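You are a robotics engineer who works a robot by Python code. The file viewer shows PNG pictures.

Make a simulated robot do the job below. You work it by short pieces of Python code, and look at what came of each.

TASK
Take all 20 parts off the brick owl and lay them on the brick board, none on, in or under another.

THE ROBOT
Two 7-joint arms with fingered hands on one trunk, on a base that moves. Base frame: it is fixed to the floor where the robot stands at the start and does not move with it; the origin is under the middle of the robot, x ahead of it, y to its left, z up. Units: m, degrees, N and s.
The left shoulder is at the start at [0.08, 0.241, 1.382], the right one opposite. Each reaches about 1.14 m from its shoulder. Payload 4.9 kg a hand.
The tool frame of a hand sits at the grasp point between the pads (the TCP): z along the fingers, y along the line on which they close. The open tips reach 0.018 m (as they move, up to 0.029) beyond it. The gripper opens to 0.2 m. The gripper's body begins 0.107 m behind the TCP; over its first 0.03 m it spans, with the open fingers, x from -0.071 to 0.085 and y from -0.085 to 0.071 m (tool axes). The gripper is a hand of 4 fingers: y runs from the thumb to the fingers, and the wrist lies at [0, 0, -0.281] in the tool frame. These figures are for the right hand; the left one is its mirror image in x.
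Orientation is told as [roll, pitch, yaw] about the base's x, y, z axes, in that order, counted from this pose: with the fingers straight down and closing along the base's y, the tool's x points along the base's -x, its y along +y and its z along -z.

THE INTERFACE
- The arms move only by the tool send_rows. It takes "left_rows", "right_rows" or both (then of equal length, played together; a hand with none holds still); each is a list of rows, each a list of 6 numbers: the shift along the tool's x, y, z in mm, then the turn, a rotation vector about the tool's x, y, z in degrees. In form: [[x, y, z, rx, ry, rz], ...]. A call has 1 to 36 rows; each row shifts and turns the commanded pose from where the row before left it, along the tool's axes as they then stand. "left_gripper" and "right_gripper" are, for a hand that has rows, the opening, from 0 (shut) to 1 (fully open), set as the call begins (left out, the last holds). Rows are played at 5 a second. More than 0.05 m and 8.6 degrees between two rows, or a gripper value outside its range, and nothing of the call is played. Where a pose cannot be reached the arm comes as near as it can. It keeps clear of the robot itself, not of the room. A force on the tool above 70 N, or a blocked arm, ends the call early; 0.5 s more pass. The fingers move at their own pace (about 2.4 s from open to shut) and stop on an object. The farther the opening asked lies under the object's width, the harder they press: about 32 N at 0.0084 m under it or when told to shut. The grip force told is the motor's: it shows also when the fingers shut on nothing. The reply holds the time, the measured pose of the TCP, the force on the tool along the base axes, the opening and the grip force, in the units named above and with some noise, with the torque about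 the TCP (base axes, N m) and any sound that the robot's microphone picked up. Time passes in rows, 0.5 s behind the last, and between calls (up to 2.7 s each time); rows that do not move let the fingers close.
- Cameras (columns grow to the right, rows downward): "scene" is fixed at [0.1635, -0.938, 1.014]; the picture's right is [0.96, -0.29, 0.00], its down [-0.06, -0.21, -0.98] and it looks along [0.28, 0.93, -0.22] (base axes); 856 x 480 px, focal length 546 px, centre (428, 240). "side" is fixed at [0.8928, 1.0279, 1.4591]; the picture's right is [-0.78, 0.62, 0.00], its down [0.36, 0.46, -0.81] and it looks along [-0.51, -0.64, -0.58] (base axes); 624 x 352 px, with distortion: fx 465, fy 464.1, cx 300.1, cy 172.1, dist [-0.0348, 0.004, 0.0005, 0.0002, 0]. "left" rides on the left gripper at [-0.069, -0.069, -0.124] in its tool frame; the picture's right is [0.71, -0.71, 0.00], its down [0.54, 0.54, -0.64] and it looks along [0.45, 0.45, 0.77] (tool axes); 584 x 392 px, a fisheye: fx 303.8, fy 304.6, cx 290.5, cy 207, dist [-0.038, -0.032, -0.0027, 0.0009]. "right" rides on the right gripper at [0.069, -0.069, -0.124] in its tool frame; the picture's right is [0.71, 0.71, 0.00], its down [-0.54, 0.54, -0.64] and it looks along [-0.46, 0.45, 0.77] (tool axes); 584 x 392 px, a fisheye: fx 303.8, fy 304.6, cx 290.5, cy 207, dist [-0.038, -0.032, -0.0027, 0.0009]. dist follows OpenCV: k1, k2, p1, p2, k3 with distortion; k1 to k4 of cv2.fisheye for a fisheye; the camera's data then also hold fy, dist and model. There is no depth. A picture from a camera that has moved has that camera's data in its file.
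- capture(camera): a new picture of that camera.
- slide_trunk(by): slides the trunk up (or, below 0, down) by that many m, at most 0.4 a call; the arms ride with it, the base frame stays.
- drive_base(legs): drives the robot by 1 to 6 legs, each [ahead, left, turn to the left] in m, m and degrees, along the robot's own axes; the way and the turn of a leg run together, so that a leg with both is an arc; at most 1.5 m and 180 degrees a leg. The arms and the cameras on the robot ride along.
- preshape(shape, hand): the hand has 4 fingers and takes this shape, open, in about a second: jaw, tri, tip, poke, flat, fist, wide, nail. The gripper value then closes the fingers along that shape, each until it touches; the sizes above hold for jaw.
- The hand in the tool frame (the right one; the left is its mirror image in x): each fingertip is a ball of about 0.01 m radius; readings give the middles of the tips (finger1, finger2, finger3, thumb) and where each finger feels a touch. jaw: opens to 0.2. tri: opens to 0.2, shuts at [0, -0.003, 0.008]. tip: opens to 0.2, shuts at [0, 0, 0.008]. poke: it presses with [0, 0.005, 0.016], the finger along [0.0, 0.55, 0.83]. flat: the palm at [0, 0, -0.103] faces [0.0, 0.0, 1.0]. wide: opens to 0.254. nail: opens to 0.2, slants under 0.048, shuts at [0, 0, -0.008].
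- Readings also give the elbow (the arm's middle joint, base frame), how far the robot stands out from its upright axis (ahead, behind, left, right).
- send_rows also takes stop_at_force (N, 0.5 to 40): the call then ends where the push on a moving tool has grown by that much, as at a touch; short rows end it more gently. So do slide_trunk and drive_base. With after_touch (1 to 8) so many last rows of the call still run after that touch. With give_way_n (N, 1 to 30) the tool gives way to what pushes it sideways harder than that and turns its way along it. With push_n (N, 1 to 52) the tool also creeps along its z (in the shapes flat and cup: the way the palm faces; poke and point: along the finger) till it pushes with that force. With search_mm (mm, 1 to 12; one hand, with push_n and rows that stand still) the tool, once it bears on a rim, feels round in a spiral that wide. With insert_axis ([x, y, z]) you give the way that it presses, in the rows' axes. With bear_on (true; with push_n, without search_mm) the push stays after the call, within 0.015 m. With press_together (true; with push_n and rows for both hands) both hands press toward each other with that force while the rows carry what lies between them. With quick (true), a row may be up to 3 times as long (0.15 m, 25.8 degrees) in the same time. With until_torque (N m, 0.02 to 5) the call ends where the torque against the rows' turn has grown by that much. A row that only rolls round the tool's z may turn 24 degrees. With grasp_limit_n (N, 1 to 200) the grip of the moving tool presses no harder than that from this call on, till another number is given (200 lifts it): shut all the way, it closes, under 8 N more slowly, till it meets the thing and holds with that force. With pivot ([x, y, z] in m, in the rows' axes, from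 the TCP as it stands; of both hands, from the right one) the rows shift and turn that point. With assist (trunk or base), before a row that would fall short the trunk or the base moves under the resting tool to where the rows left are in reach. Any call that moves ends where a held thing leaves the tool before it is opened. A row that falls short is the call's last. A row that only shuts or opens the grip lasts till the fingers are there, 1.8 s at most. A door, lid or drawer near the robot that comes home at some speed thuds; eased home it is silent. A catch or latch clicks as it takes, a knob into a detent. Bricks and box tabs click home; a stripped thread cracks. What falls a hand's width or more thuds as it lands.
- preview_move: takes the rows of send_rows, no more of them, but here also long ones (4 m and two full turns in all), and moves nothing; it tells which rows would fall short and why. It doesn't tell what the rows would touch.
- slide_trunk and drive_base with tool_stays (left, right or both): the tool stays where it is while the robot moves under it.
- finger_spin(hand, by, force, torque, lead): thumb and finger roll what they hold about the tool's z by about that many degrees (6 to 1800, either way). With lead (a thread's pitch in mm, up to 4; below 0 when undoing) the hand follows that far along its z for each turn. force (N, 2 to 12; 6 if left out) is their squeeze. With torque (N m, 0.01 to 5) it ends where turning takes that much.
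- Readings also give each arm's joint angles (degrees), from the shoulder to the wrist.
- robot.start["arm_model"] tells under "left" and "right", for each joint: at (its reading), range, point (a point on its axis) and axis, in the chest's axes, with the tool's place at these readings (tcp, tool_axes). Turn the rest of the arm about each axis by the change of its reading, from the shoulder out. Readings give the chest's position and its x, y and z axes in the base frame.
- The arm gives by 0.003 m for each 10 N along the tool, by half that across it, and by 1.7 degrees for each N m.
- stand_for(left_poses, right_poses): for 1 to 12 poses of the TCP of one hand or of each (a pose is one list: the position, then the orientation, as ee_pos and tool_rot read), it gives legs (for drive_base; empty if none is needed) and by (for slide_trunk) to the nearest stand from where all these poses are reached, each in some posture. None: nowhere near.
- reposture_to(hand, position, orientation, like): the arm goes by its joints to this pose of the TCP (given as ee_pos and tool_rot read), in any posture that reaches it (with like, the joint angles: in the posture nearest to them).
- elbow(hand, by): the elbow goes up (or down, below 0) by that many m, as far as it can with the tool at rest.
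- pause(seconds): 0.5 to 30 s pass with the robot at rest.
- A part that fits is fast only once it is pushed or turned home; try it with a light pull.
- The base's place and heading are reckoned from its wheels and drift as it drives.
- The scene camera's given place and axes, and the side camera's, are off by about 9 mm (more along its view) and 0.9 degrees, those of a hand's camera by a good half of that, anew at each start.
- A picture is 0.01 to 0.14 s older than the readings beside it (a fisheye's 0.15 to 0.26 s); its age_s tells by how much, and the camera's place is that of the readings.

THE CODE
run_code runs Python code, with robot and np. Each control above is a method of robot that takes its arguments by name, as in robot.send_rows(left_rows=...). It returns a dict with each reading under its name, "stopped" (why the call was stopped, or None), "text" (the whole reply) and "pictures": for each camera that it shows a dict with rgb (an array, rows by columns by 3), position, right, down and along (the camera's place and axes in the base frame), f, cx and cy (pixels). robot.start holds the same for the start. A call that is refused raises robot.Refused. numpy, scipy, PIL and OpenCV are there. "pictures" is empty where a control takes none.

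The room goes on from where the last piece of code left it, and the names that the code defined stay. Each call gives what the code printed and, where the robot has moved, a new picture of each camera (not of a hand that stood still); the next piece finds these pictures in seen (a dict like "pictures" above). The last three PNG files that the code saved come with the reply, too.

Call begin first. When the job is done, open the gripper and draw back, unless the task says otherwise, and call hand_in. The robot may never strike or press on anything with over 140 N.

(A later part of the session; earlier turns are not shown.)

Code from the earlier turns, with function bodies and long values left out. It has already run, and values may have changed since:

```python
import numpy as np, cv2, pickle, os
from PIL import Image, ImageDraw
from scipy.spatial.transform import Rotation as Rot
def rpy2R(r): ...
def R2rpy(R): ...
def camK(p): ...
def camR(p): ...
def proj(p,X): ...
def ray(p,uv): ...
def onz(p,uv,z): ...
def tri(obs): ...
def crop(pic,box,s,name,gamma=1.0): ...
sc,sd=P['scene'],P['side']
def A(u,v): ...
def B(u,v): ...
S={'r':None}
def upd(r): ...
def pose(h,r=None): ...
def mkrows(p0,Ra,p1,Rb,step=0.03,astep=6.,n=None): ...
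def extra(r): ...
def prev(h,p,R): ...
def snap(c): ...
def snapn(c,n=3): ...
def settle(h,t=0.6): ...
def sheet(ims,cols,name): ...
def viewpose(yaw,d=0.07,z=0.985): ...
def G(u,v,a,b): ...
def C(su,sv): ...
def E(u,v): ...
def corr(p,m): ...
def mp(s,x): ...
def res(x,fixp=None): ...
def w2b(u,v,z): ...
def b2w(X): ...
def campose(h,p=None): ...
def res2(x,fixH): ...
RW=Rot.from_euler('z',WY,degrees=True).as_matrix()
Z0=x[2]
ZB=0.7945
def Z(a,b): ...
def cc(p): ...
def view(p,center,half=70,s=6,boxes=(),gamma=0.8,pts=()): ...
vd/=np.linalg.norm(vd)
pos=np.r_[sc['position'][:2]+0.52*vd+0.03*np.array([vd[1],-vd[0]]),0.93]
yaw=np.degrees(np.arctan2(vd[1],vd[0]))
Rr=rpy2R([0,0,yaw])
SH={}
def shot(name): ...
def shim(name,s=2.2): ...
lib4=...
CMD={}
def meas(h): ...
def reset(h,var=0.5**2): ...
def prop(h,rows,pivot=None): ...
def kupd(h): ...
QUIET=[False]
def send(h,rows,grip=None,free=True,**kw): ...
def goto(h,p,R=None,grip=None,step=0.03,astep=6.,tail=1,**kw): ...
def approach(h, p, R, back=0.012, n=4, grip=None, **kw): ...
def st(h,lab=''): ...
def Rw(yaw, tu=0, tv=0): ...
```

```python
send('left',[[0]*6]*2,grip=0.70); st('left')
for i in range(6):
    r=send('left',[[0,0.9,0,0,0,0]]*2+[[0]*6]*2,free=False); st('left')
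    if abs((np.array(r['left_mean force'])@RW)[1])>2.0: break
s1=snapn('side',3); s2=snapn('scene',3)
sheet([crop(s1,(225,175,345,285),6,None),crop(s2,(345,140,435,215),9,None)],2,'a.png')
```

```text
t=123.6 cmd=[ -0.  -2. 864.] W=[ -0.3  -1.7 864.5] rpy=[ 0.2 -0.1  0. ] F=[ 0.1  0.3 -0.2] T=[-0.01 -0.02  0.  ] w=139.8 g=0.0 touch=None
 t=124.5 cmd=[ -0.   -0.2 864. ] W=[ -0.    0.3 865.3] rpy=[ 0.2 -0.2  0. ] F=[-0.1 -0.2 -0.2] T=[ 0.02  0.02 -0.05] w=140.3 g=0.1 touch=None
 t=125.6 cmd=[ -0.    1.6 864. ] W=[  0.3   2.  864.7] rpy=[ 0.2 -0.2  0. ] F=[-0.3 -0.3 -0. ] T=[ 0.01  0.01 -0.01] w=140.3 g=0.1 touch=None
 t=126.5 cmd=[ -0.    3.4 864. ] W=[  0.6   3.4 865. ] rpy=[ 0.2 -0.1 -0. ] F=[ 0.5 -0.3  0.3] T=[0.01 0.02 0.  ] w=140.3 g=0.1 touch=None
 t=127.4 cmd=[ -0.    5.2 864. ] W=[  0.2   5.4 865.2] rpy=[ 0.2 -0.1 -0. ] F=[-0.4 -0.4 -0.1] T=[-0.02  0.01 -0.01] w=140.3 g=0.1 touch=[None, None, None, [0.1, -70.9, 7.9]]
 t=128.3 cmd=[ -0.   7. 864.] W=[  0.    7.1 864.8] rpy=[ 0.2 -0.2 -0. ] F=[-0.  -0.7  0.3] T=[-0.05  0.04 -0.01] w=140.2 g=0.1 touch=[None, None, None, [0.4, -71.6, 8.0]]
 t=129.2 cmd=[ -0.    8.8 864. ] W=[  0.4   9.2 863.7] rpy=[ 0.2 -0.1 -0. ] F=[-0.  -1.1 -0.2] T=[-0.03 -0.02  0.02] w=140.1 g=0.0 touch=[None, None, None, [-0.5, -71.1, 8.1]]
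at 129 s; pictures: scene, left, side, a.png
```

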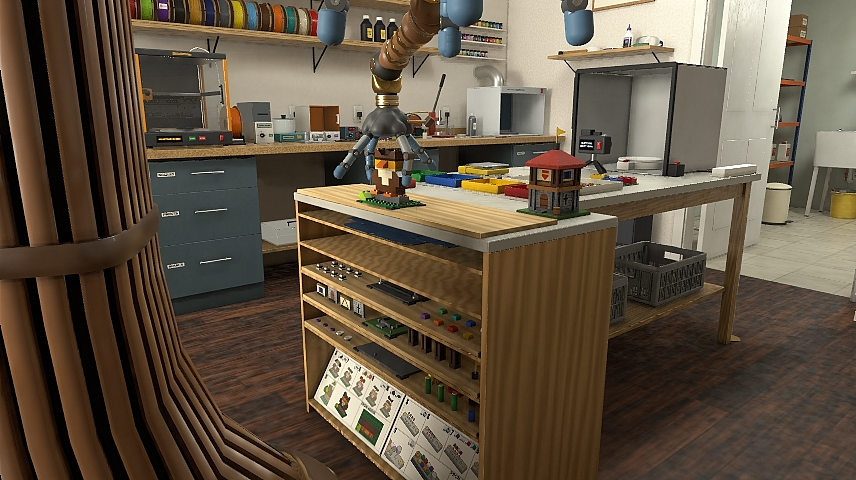

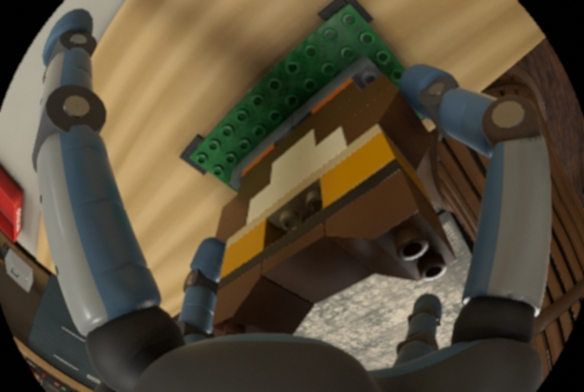

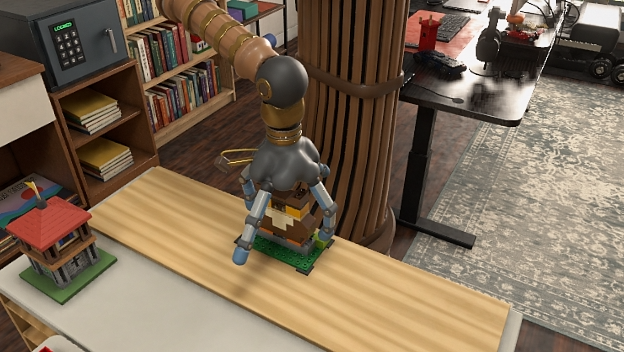

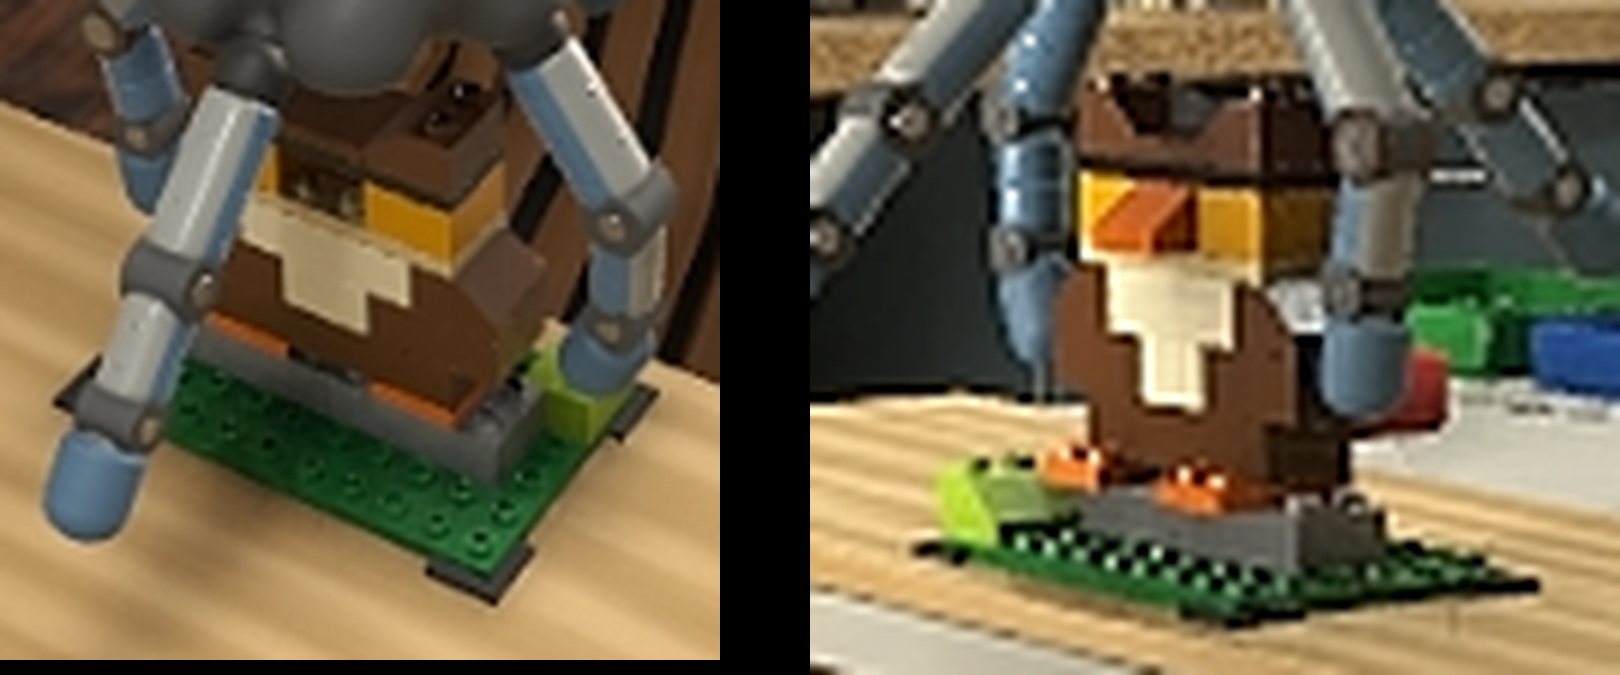

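```python
goto('left',w2b(0,0,0.864),Rw(0),grip=0.82)
goto('left',w2b(0,0,1.0),Rw(0),step=0.015)
goto('left',w2b(0,-0.038,1.0),Rw(-90),grip=0.26)
approach('left',w2b(0,-0.037,Z(5,3)+0.009+0.008),Rw(-90),back=0.04,n=4); st('left')
settle('left'); q0=snapn('left')
r=send('left',[[0]*6]*3,grip=0.0,free=False); st('left')
for i in range(3):
    r=send('left',[[0,0,1.5,0,0,0]]+[[0]*6]*2,free=False); st('left','press')
q1=snapn('left')
sheet([view(q0,w2b(0,-0.02,0.89),100,4,['earR','yelR',(-3,3,-5,5,Z0,Z0)]),view(q1,w2b(0,-0.02,0.89),100,4)],2,'a.png')
```

```text
t=139.8 cmd=[  0.1 -37.  931.6] W=[  0.4 -37.3 931.8] rpy=[ -0.2   0.  -90.1] F=[-0.7  0.4  0. ] T=[-0.02 -0.02  0.  ] w=51.9 g=0.0 touch=None
 t=142.5 cmd=[  0.1 -37.  931.6] W=[ -0.  -37.3 931.7] rpy=[ -0.1   0.  -90.1] F=[ 0.1  0.2 -0.1] T=[ 0.02 -0.04  0.  ] w=27.0 g=31.4 touch=[None, [0.7, 17.5, 6.8], None, [-0.9, -14.8, 7.1]]
press t=143.3 cmd=[  0.1 -37.  930.1] W=[  0.7 -36.4 930.8] rpy=[ -0.1   0.  -90. ] F=[-0.9 -1.4  1.3] T=[-0.02  0.01 -0.01] w=27.0 g=32.1 touch=[None, [0.1, 16.7, 7.7], None, [0.6, -14.0, 7.7]]
press t=144.0 cmd=[  0.1 -37.  928.6] W=[ -0.4 -36.8 930.6] rpy=[ -0.1   0.  -90.1] F=[-1.1 -2.2  5. ] T=[ 0.02 -0.03 -0.01] w=27.6 g=32.2 touch=[None, [-0.8, 17.4, 6.9], None, [0.6, -14.1, 7.0]]
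press t=144.7 cmd=[  0.1 -37.  927.1] W=[ -0.3 -36.9 930.5] rpy=[ -0.1   0.  -90. ] F=[-2.  -1.9  5.6] T=[-0.01 -0.03  0.  ] w=27.6 g=32.5 touch=[None, [0.5, 16.6, 7.3], None, [0.3, -13.9, 7.0]]
at 145 s; pictures: scene, left, side, a.png
```

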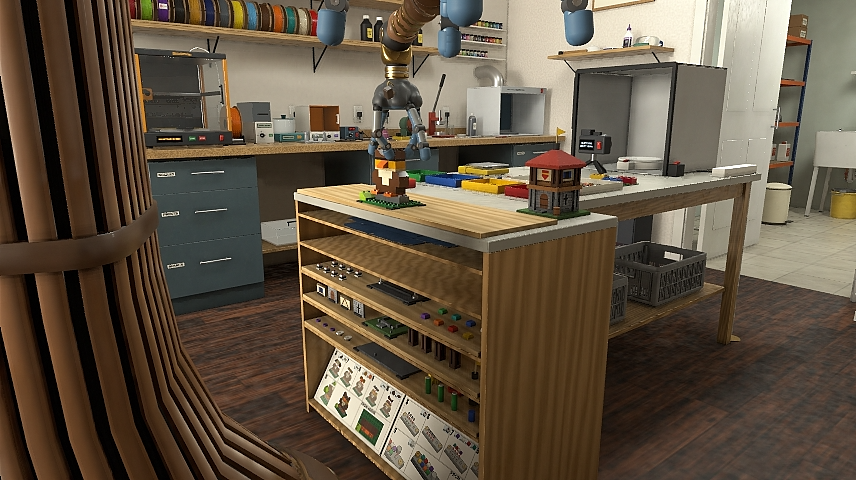

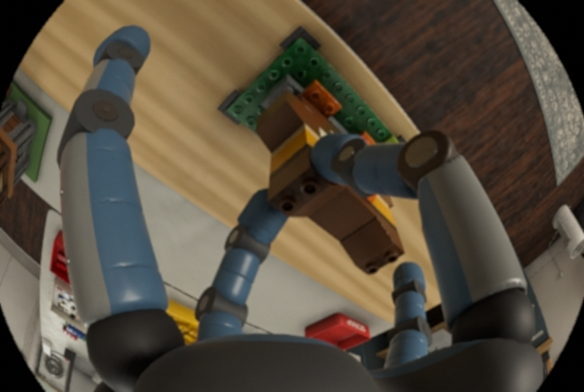

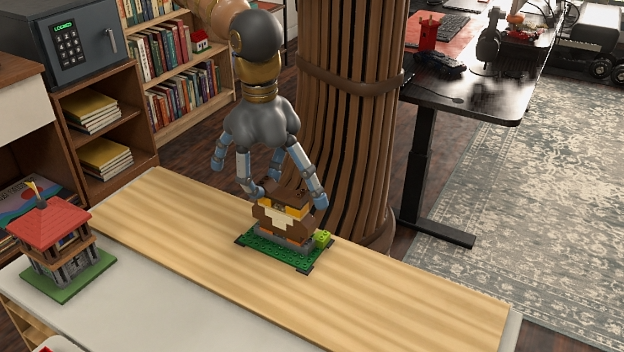

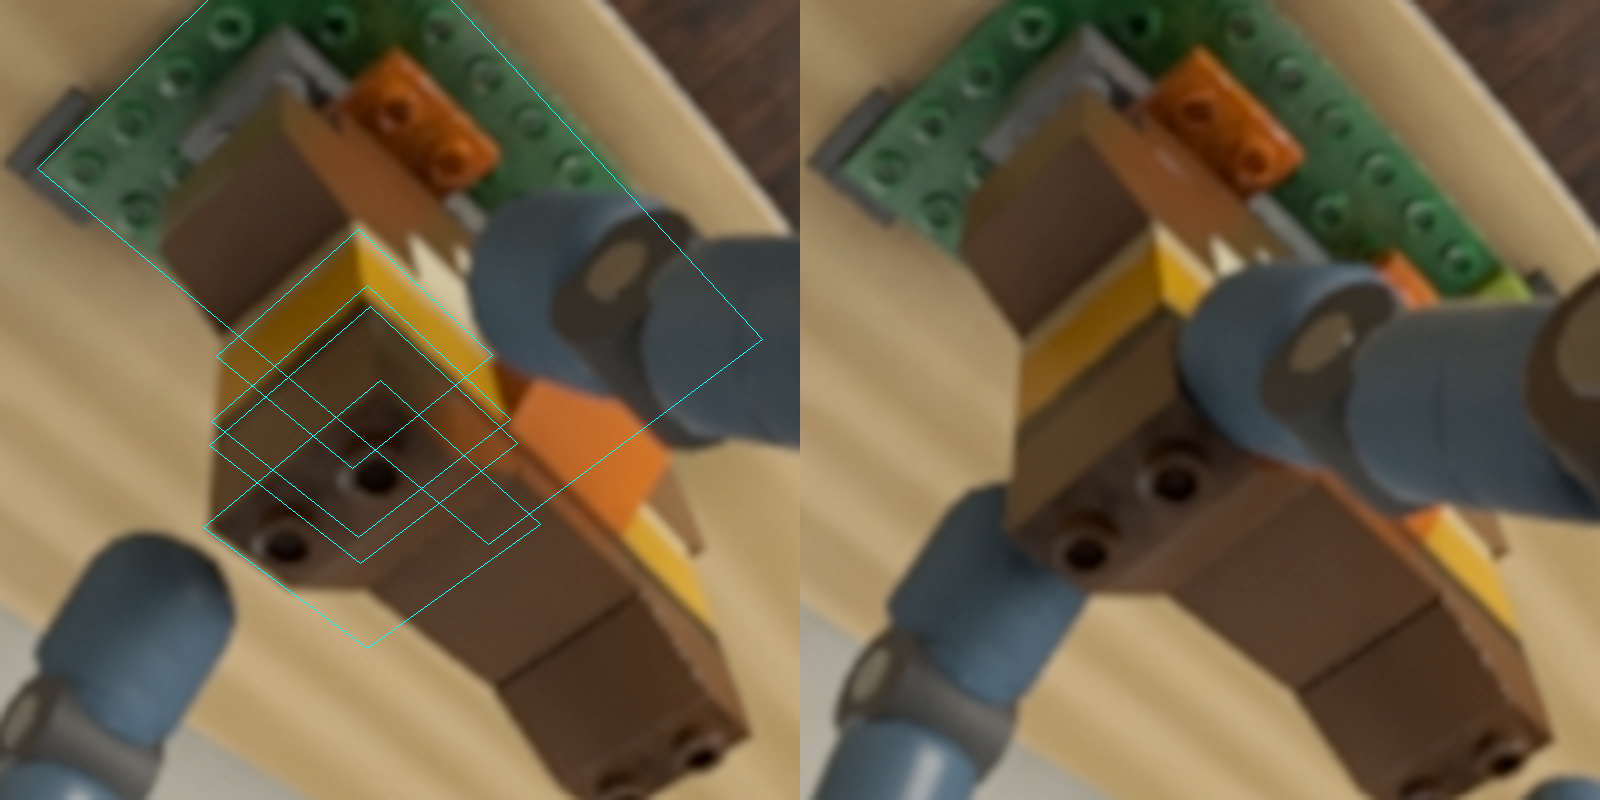

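```python
for i in range(3):
    r=send('left',[[0,0,1.5,0,0,0]]+[[0]*6]*2,free=False); st('left','press')
    if r['left_mean force'][2]>13: break
ims=[]
for i in range(4):
    r=send('left',[[0,0,0,1.5,0,0]]+[[0]*6]*2,free=False,pivot=[0,0.016,0.017]); st('left','tilt%d'%i)
    if r['stopped']: break
settle('left'); q1=snapn('left'); s2=snapn('scene',3)
sheet([view(q1,w2b(0,-0.02,0.89),100,4),crop(s2,(345,135,435,215),9,None)],2,'a.png')
```

```text
press t=145.4 cmd=[  0.1 -37.  925.6] W=[ -0.3 -36.9 930.3] rpy=[ -0.1   0.  -90. ] F=[-1.9 -1.5  8.1] T=[0.   0.01 0.  ] w=27.7 g=32.0 touch=[None, [-0.3, 16.6, 7.2], None, [-0.2, -13.6, 6.8]]
press t=146.1 cmd=[  0.1 -37.  924.1] W=[ -0.3 -37.6 930.4] rpy=[ -0.1   0.1 -90. ] F=[-2.2 -1.4 12.7] T=[-0.    0.08 -0.01] w=27.6 g=32.1 touch=[None, [-0.2, 16.7, 7.7], None, [-0.1, -14.4, 6.9]]
press t=146.8 cmd=[  0.1 -37.  922.6] W=[ -0.3 -37.6 930.2] rpy=[ -0.1   0.1 -90. ] F=[-2.4 -1.2 15.7] T=[-0.02  0.07 -0.03] w=27.7 g=31.6 touch=[None, [-0.3, 17.3, 6.9], None, [-0.3, -14.9, 7.1]]
tilt0 t=147.5 cmd=[  0.5 -37.  923. ] W=[  0.1 -38.  930.2] rpy=[ -1.1   0.2 -89.9] F=[-3.7 -1.  15.7] T=[-0.01  0.03 -0.02] w=27.8 g=31.8 touch=[None, [0.0, 16.6, 6.9], None, [0.2, -15.0, 7.2]]
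tilt1 t=148.2 cmd=[  1.  -37.  923.4] W=[  0.5 -36.8 929.6] rpy=[ -2.7  -0.  -89.9] F=[-2.8 -0.9 13.6] T=[ 0.01 -0.09 -0.01] w=28.0 g=31.9 touch=[None, [0.5, 17.5, 6.5], None, [0.6, -15.3, 7.0]]
tilt2 t=149.1 cmd=[  1.4 -37.  923.8] W=[  1.4 -37.2 930.5] rpy=[ -3.9  -0.1 -89.8] F=[-1.4 -1.  13. ] T=[ 0.01 -0.07  0.03] w=28.4 g=32.1 touch=[None, [0.5, 15.6, 7.0], None, [-0.2, -15.1, 7.0]]
tilt3 t=150.0 cmd=[  1.9 -37.  924.2] W=[  2.4 -37.5 929.7] rpy=[ -5.2   0.1 -89.8] F=[-0.4 -1.3 12.9] T=[-0.01 -0.16 -0.01] w=28.2 g=32.1 touch=[None, [0.3, 16.1, 5.7], None, [0.2, -16.4, 7.3]]
at 151 s; pictures: scene, left, side, a.png
```

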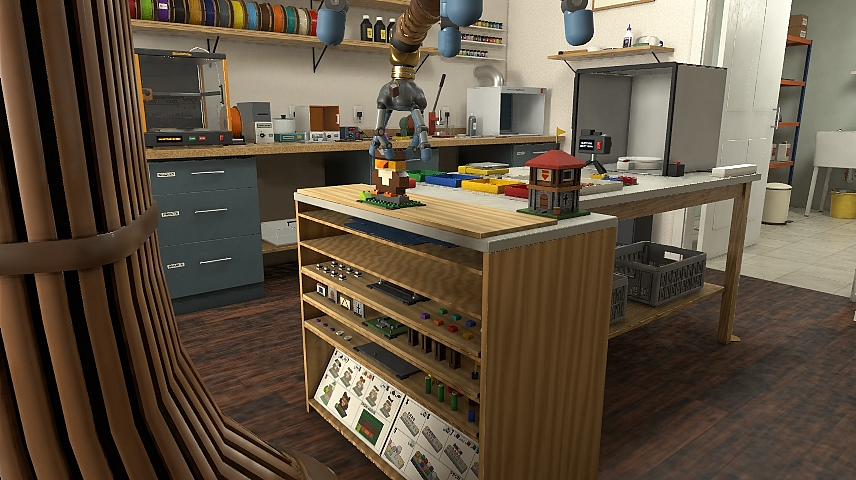

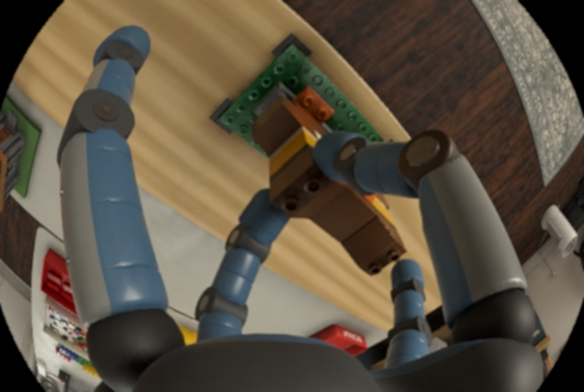

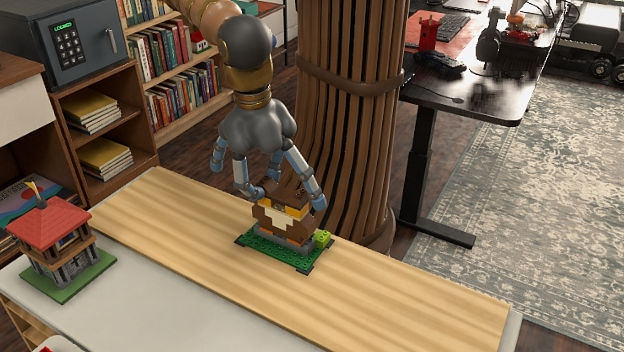

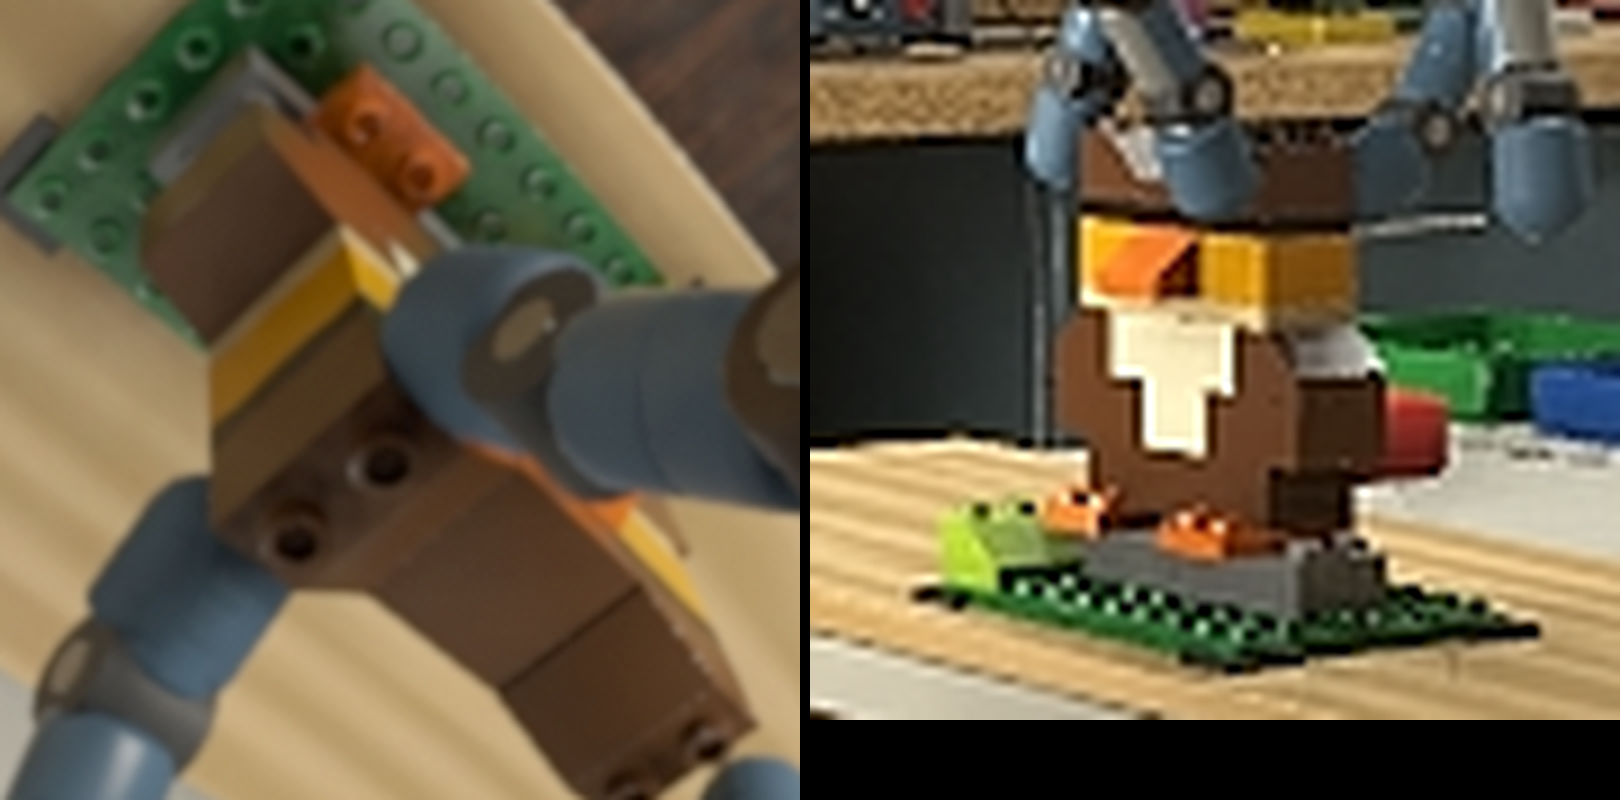

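```python
Tprev=0
for i in range(8):
    r=send('left',[[0,0,0,2,0,0]]+[[0]*6]*2,free=False,pivot=[0,0.010,0.008]); st('left','tilt%d'%i)
    T=-(np.array(r['left_wrist_torque'])@RW)[1]
    if r['stopped'] or T<Tprev-0.1: break
    Tprev=max(T,Tprev)
settle('left'); q1=snapn('left'); s2=snapn('scene',3); print(S['r']['left_fingertips'])
sheet([view(q1,w2b(0,-0.02,0.89),100,4),crop(s2,(345,135,435,215),9,None)],2,'a.png')
```

```text
tilt0 t=151.4 cmd=[  2.2 -37.  924.5] W=[  3.2 -37.3 929.1] rpy=[ -7.5  -0.1 -89.8] F=[-1.4 -2.5 12.8] T=[ 0.01 -0.21  0.04] w=29.2 g=31.8 touch=[None, [0.2, 14.9, 5.4], None, [-0.4, -16.3, 8.0]]
tilt1 t=152.2 cmd=[  2.6 -37.  924.8] W=[  3.9 -37.1 929.3] rpy=[ -9.4   0.1 -90.1] F=[-0.  -2.  10.6] T=[-0.   -0.3  -0.02] w=29.2 g=31.7 touch=[None, [0.3, 14.5, 6.1], None, [0.4, -16.9, 6.9]]
  EXTRA: ['heard: pop']
tilt2 t=152.9 cmd=[  2.9 -37.  925.1] W=[  4.3 -37.  929.6] rpy=[-11.3  -0.1 -90.1] F=[ 0.  -2.5 10.9] T=[ 0.01 -0.34  0.07] w=29.4 g=31.9 touch=[None, [0.4, 14.7, 6.4], None, [-0.4, -17.1, 6.9]]
tilt3 t=153.7 cmd=[  3.3 -37.  925.4] W=[  5.  -37.1 929.6] rpy=[-13.1  -0.1 -90.1] F=[ 0.8 -2.4 12. ] T=[-0.02 -0.38  0.03] w=29.1 g=32.5 touch=[None, [0.2, 14.9, 5.9], None, [0.9, -16.4, 6.8]]
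tilt4 t=154.4 cmd=[  3.6 -37.  925.6] W=[  5.4 -36.6 930.7] rpy=[-15.    0.  -90.1] F=[ 0.5 -2.9 12.5] T=[-0.04 -0.34 -0.02] w=29.1 g=31.8 touch=[None, [-1.0, 14.2, 6.8], None, [0.9, -16.8, 6.7]]
tilt5 t=155.3 cmd=[  4.  -37.  925.9] W=[  5.1 -37.4 931.1] rpy=[-17.1   0.  -90.1] F=[ 1.3 -0.5 14.1] T=[-0.05 -0.25 -0.04] w=29.1 g=32.1 touch=[None, [0.0, 15.0, 5.6], None, [0.3, -16.8, 7.1]]
[[-0.1164, -0.0006, 0.0057], [-0.0005, 0.0216, 0.0051], [0.1145, 0.0005, 0.0067], [0.0003, -0.0219, 0.0082]]
at 156 s; pictures: scene, left, side, a.png
```

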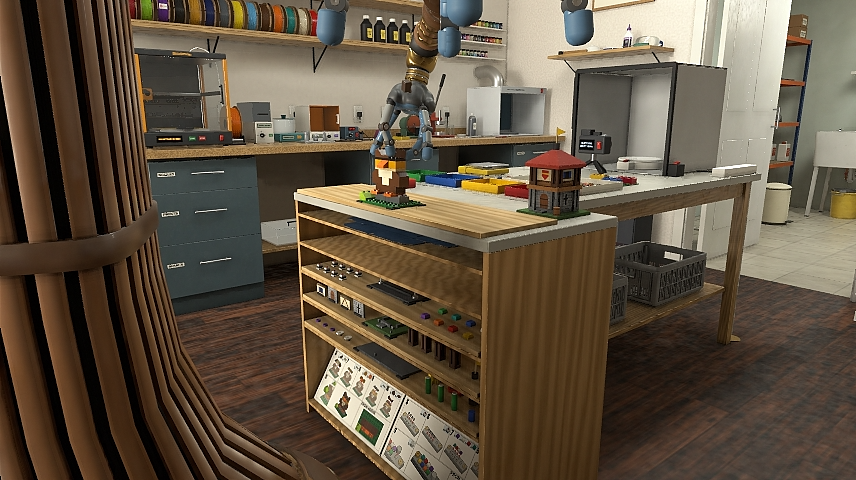

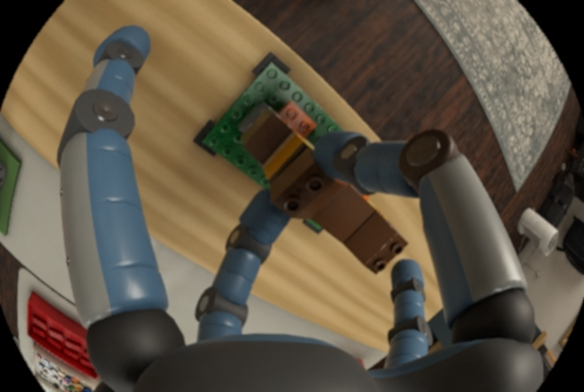

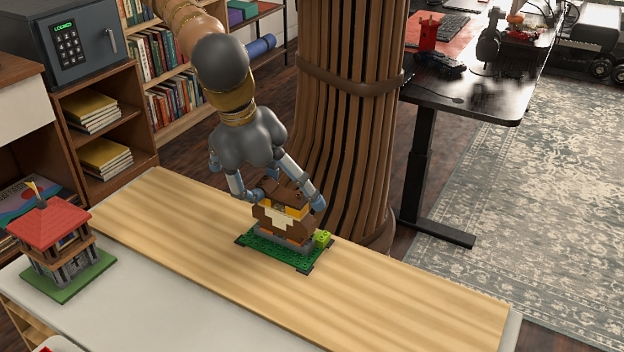

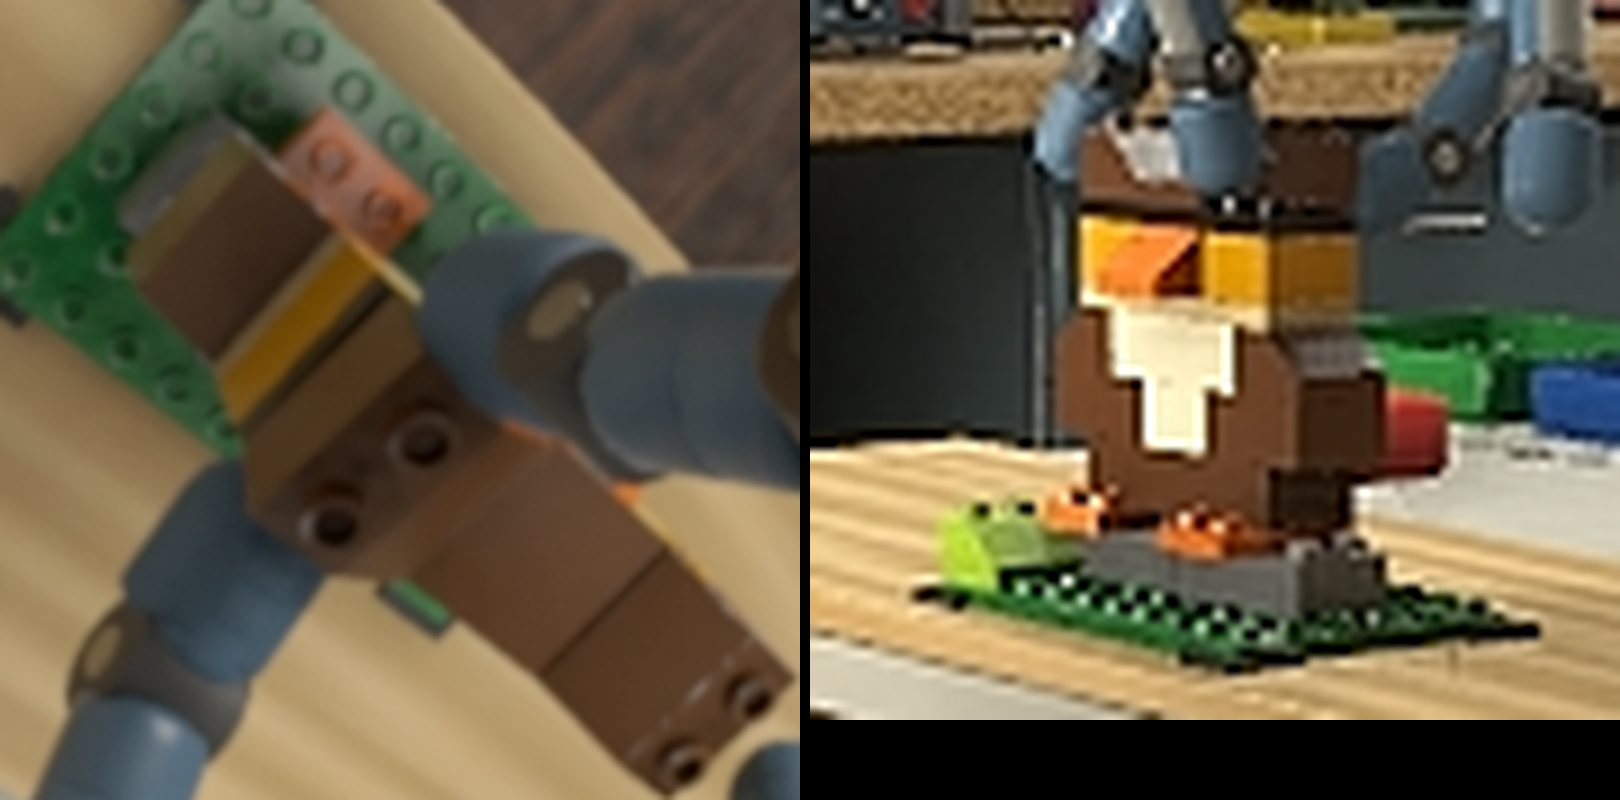

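```python
c=CMD['left']; p=c['p'].copy()
for i in range(7):
    p=p+[0,0,0.002]
    r=goto('left',p,tail=2,free=False); st('left','lift%d'%i)
settle('left'); q1=snapn('left'); s2=snapn('scene',3); print(S['r']['left_fingertips'])
sheet([view(q1,w2b(0,-0.02,0.89),100,4),crop(s2,(345,135,435,215),9,None)],2,'a.png')
```

```text
lift0 t=156.8 cmd=[  4.  -37.  927.9] W=[  4.9 -36.4 932.6] rpy=[-17.3  -0.1 -90. ] F=[-0.7 -0.  12.6] T=[ 0.02 -0.17  0.01] w=29.5 g=32.2 touch=[None, [-0.4, 16.2, 6.6], None, [0.1, -14.7, 5.8]]
lift1 t=157.7 cmd=[  4.  -37.  929.9] W=[  4.9 -36.8 933.8] rpy=[-17.3  -0.1 -90.1] F=[-0.6 -0.7  9.9] T=[-0.04 -0.19 -0.05] w=28.7 g=32.0 touch=[None, [-0.2, 18.1, 6.7], None, [0.1, -14.6, 6.6]]
lift2 t=158.5 cmd=[  4.  -37.  931.9] W=[  6.  -37.4 934.2] rpy=[-17.4  -0.1 -90. ] F=[-0.8 -1.3  5.6] T=[-0.05 -0.14  0.01] w=28.3 g=32.4 touch=[None, [0.1, 18.4, 8.6], None, [0.0, -13.1, 6.1]]
lift3 t=159.2 cmd=[  4.  -37.  933.9] W=[  5.4 -37.1 934.9] rpy=[-17.5  -0.  -90.1] F=[ 0.2 -0.2  3.5] T=[ 0.01 -0.09 -0.02] w=28.3 g=32.0 touch=[None, [-0.4, 19.5, 8.5], None, [-0.4, -12.2, 6.6]]
lift4 t=159.9 cmd=[  4.  -37.  935.9] W=[  4.7 -37.5 936.2] rpy=[-17.6  -0.1 -90.1] F=[ 1.4 -0.1  0.5] T=[ 0.03 -0.02  0.01] w=27.9 g=31.2 touch=[None, [0.8, 19.4, 7.8], None, [0.5, -11.1, 5.9]]
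lift5 t=160.6 cmd=[  4.  -37.  937.9] W=[  4.3 -37.3 938.1] rpy=[-17.7  -0.1 -90.1] F=[ 0.2 -0.3 -0.6] T=[-0.02 -0.   -0.02] w=28.1 g=32.4 touch=[None, [-0.4, 19.5, 8.4], None, [-0.5, -12.3, 5.3]]
lift6 t=161.4 cmd=[  4.  -37.  939.9] W=[  4.1 -36.7 940.3] rpy=[-17.7  -0.  -90.1] F=[-0.   0.2  0.4] T=[ 0.    0.   -0.02] w=27.5 g=31.5 touch=[None, [-0.4, 20.0, 8.6], None, [-0.5, -11.8, 5.6]]
[[-0.1164, -0.0006, 0.0057], [0.0, 0.0266, 0.0091], [0.1145, 0.0005, 0.0067], [-0.0003, -0.0176, 0.0063]]
at 162 s; pictures: scene, left, side, a.png
```

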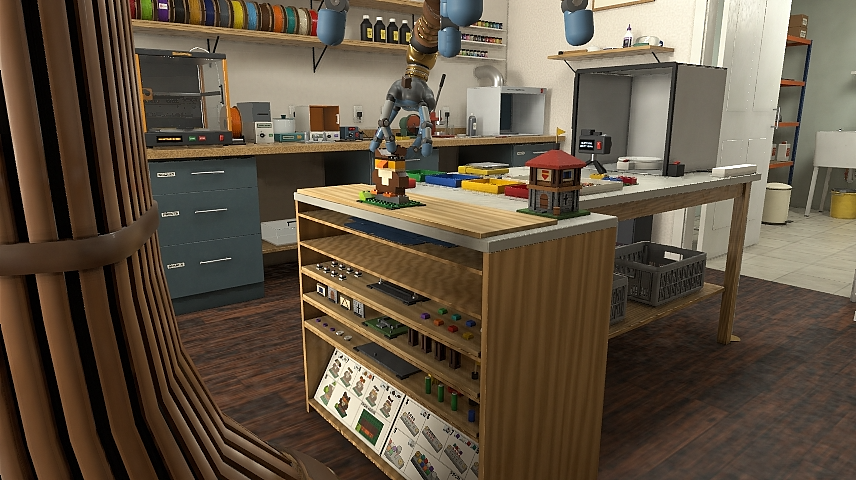

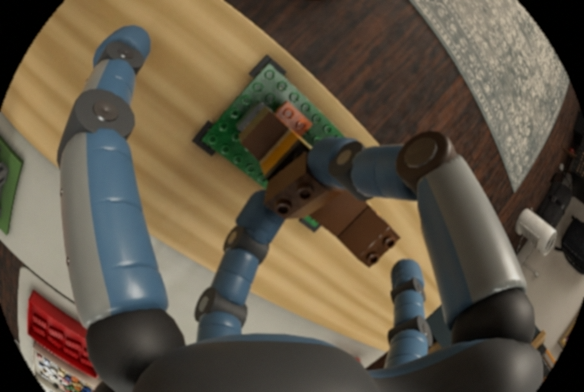

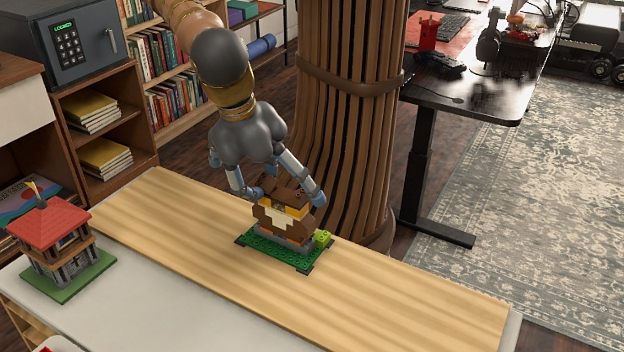

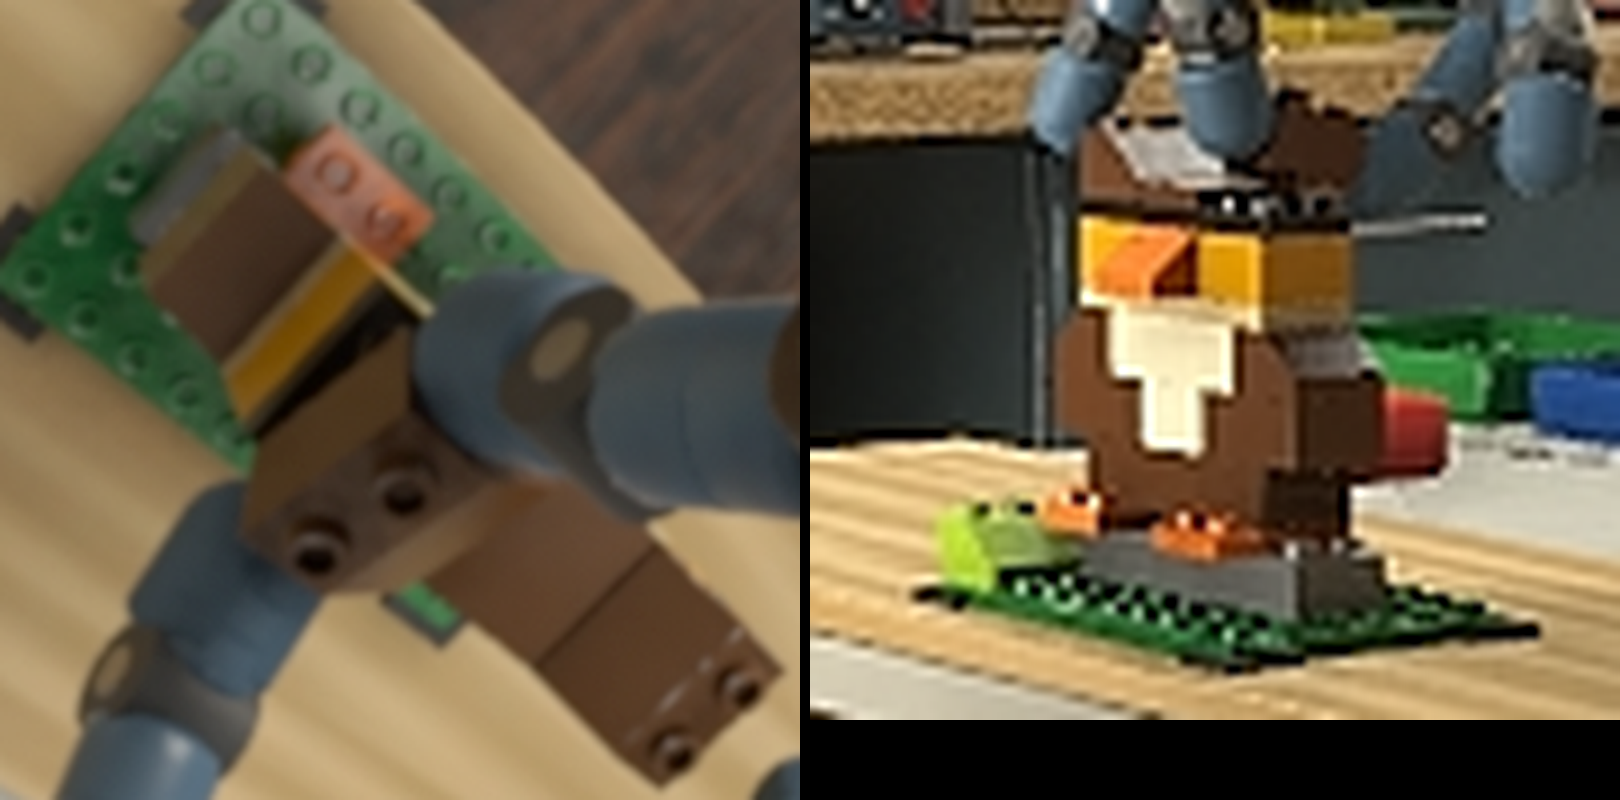

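```python
goto('left',w2b(0.004,-0.037,0.99),step=0.015)
goto('left',w2b(0.03,-0.10,1.06),Rw(-90)); settle('left'); qa=snapn('left')
goto('left',w2b(0.03,0.12,1.06),Rw(-90)); settle('left'); qb=snapn('left')
r=send('left',[[0]*6]*5,grip=0.0,grasp_limit_n=10); st('left'); print(r['left_fingertips'])
def grid(p,name,us=np.arange(-0.1,0.21,0.05),vs=np.arange(-0.45,0.46,0.05),s=2):
    q=cc(p); im=crop(p,(0,0,p['rgb'].shape[1],p['rgb'].shape[0]),s,None,0.8); d=ImageDraw.Draw(im)
    for u in us:
        for v in vs:
            X=w2b(u,v,ZB)
            if (X-q['position'])@q['along']<0.05: continue
            a,b=(proj(q,X)[0]+.5)*s; d.ellipse((a-2,b-2,a+2,b+2),fill=(255,0,0))
            if abs(round(v*20))%2==0 and abs(round(u*20))%2==0: d.text((a+3,b),'%d,%d'%(round(u*100),round(v*100)),fill=(0,0,255))
    im.save(name)
grid(qa,'a.png'); grid(qb,'b.png'); grid(snap('side'),'c.png')
```

```text
t=169.7 cmd=[  29.1  119.2 1059.7] W=[  28.7  119.  1059.4] rpy=[  0.3   0.1 -89.7] F=[-0.   0.1  0. ] T=[-0.01  0.05  0.01] w=26.8 g=10.1 touch=[None, [0.4, 15.0, 6.8], None, [-0.1, -16.3, 8.8]]
[[-0.1164, -0.0006, 0.0057], [0.0002, 0.0216, 0.0068], [0.1145, 0.0005, 0.0067], [-0.0007, -0.0229, 0.0088]]
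at 170 s; pictures: scene, left, side, a.png, b.png, c.png
```

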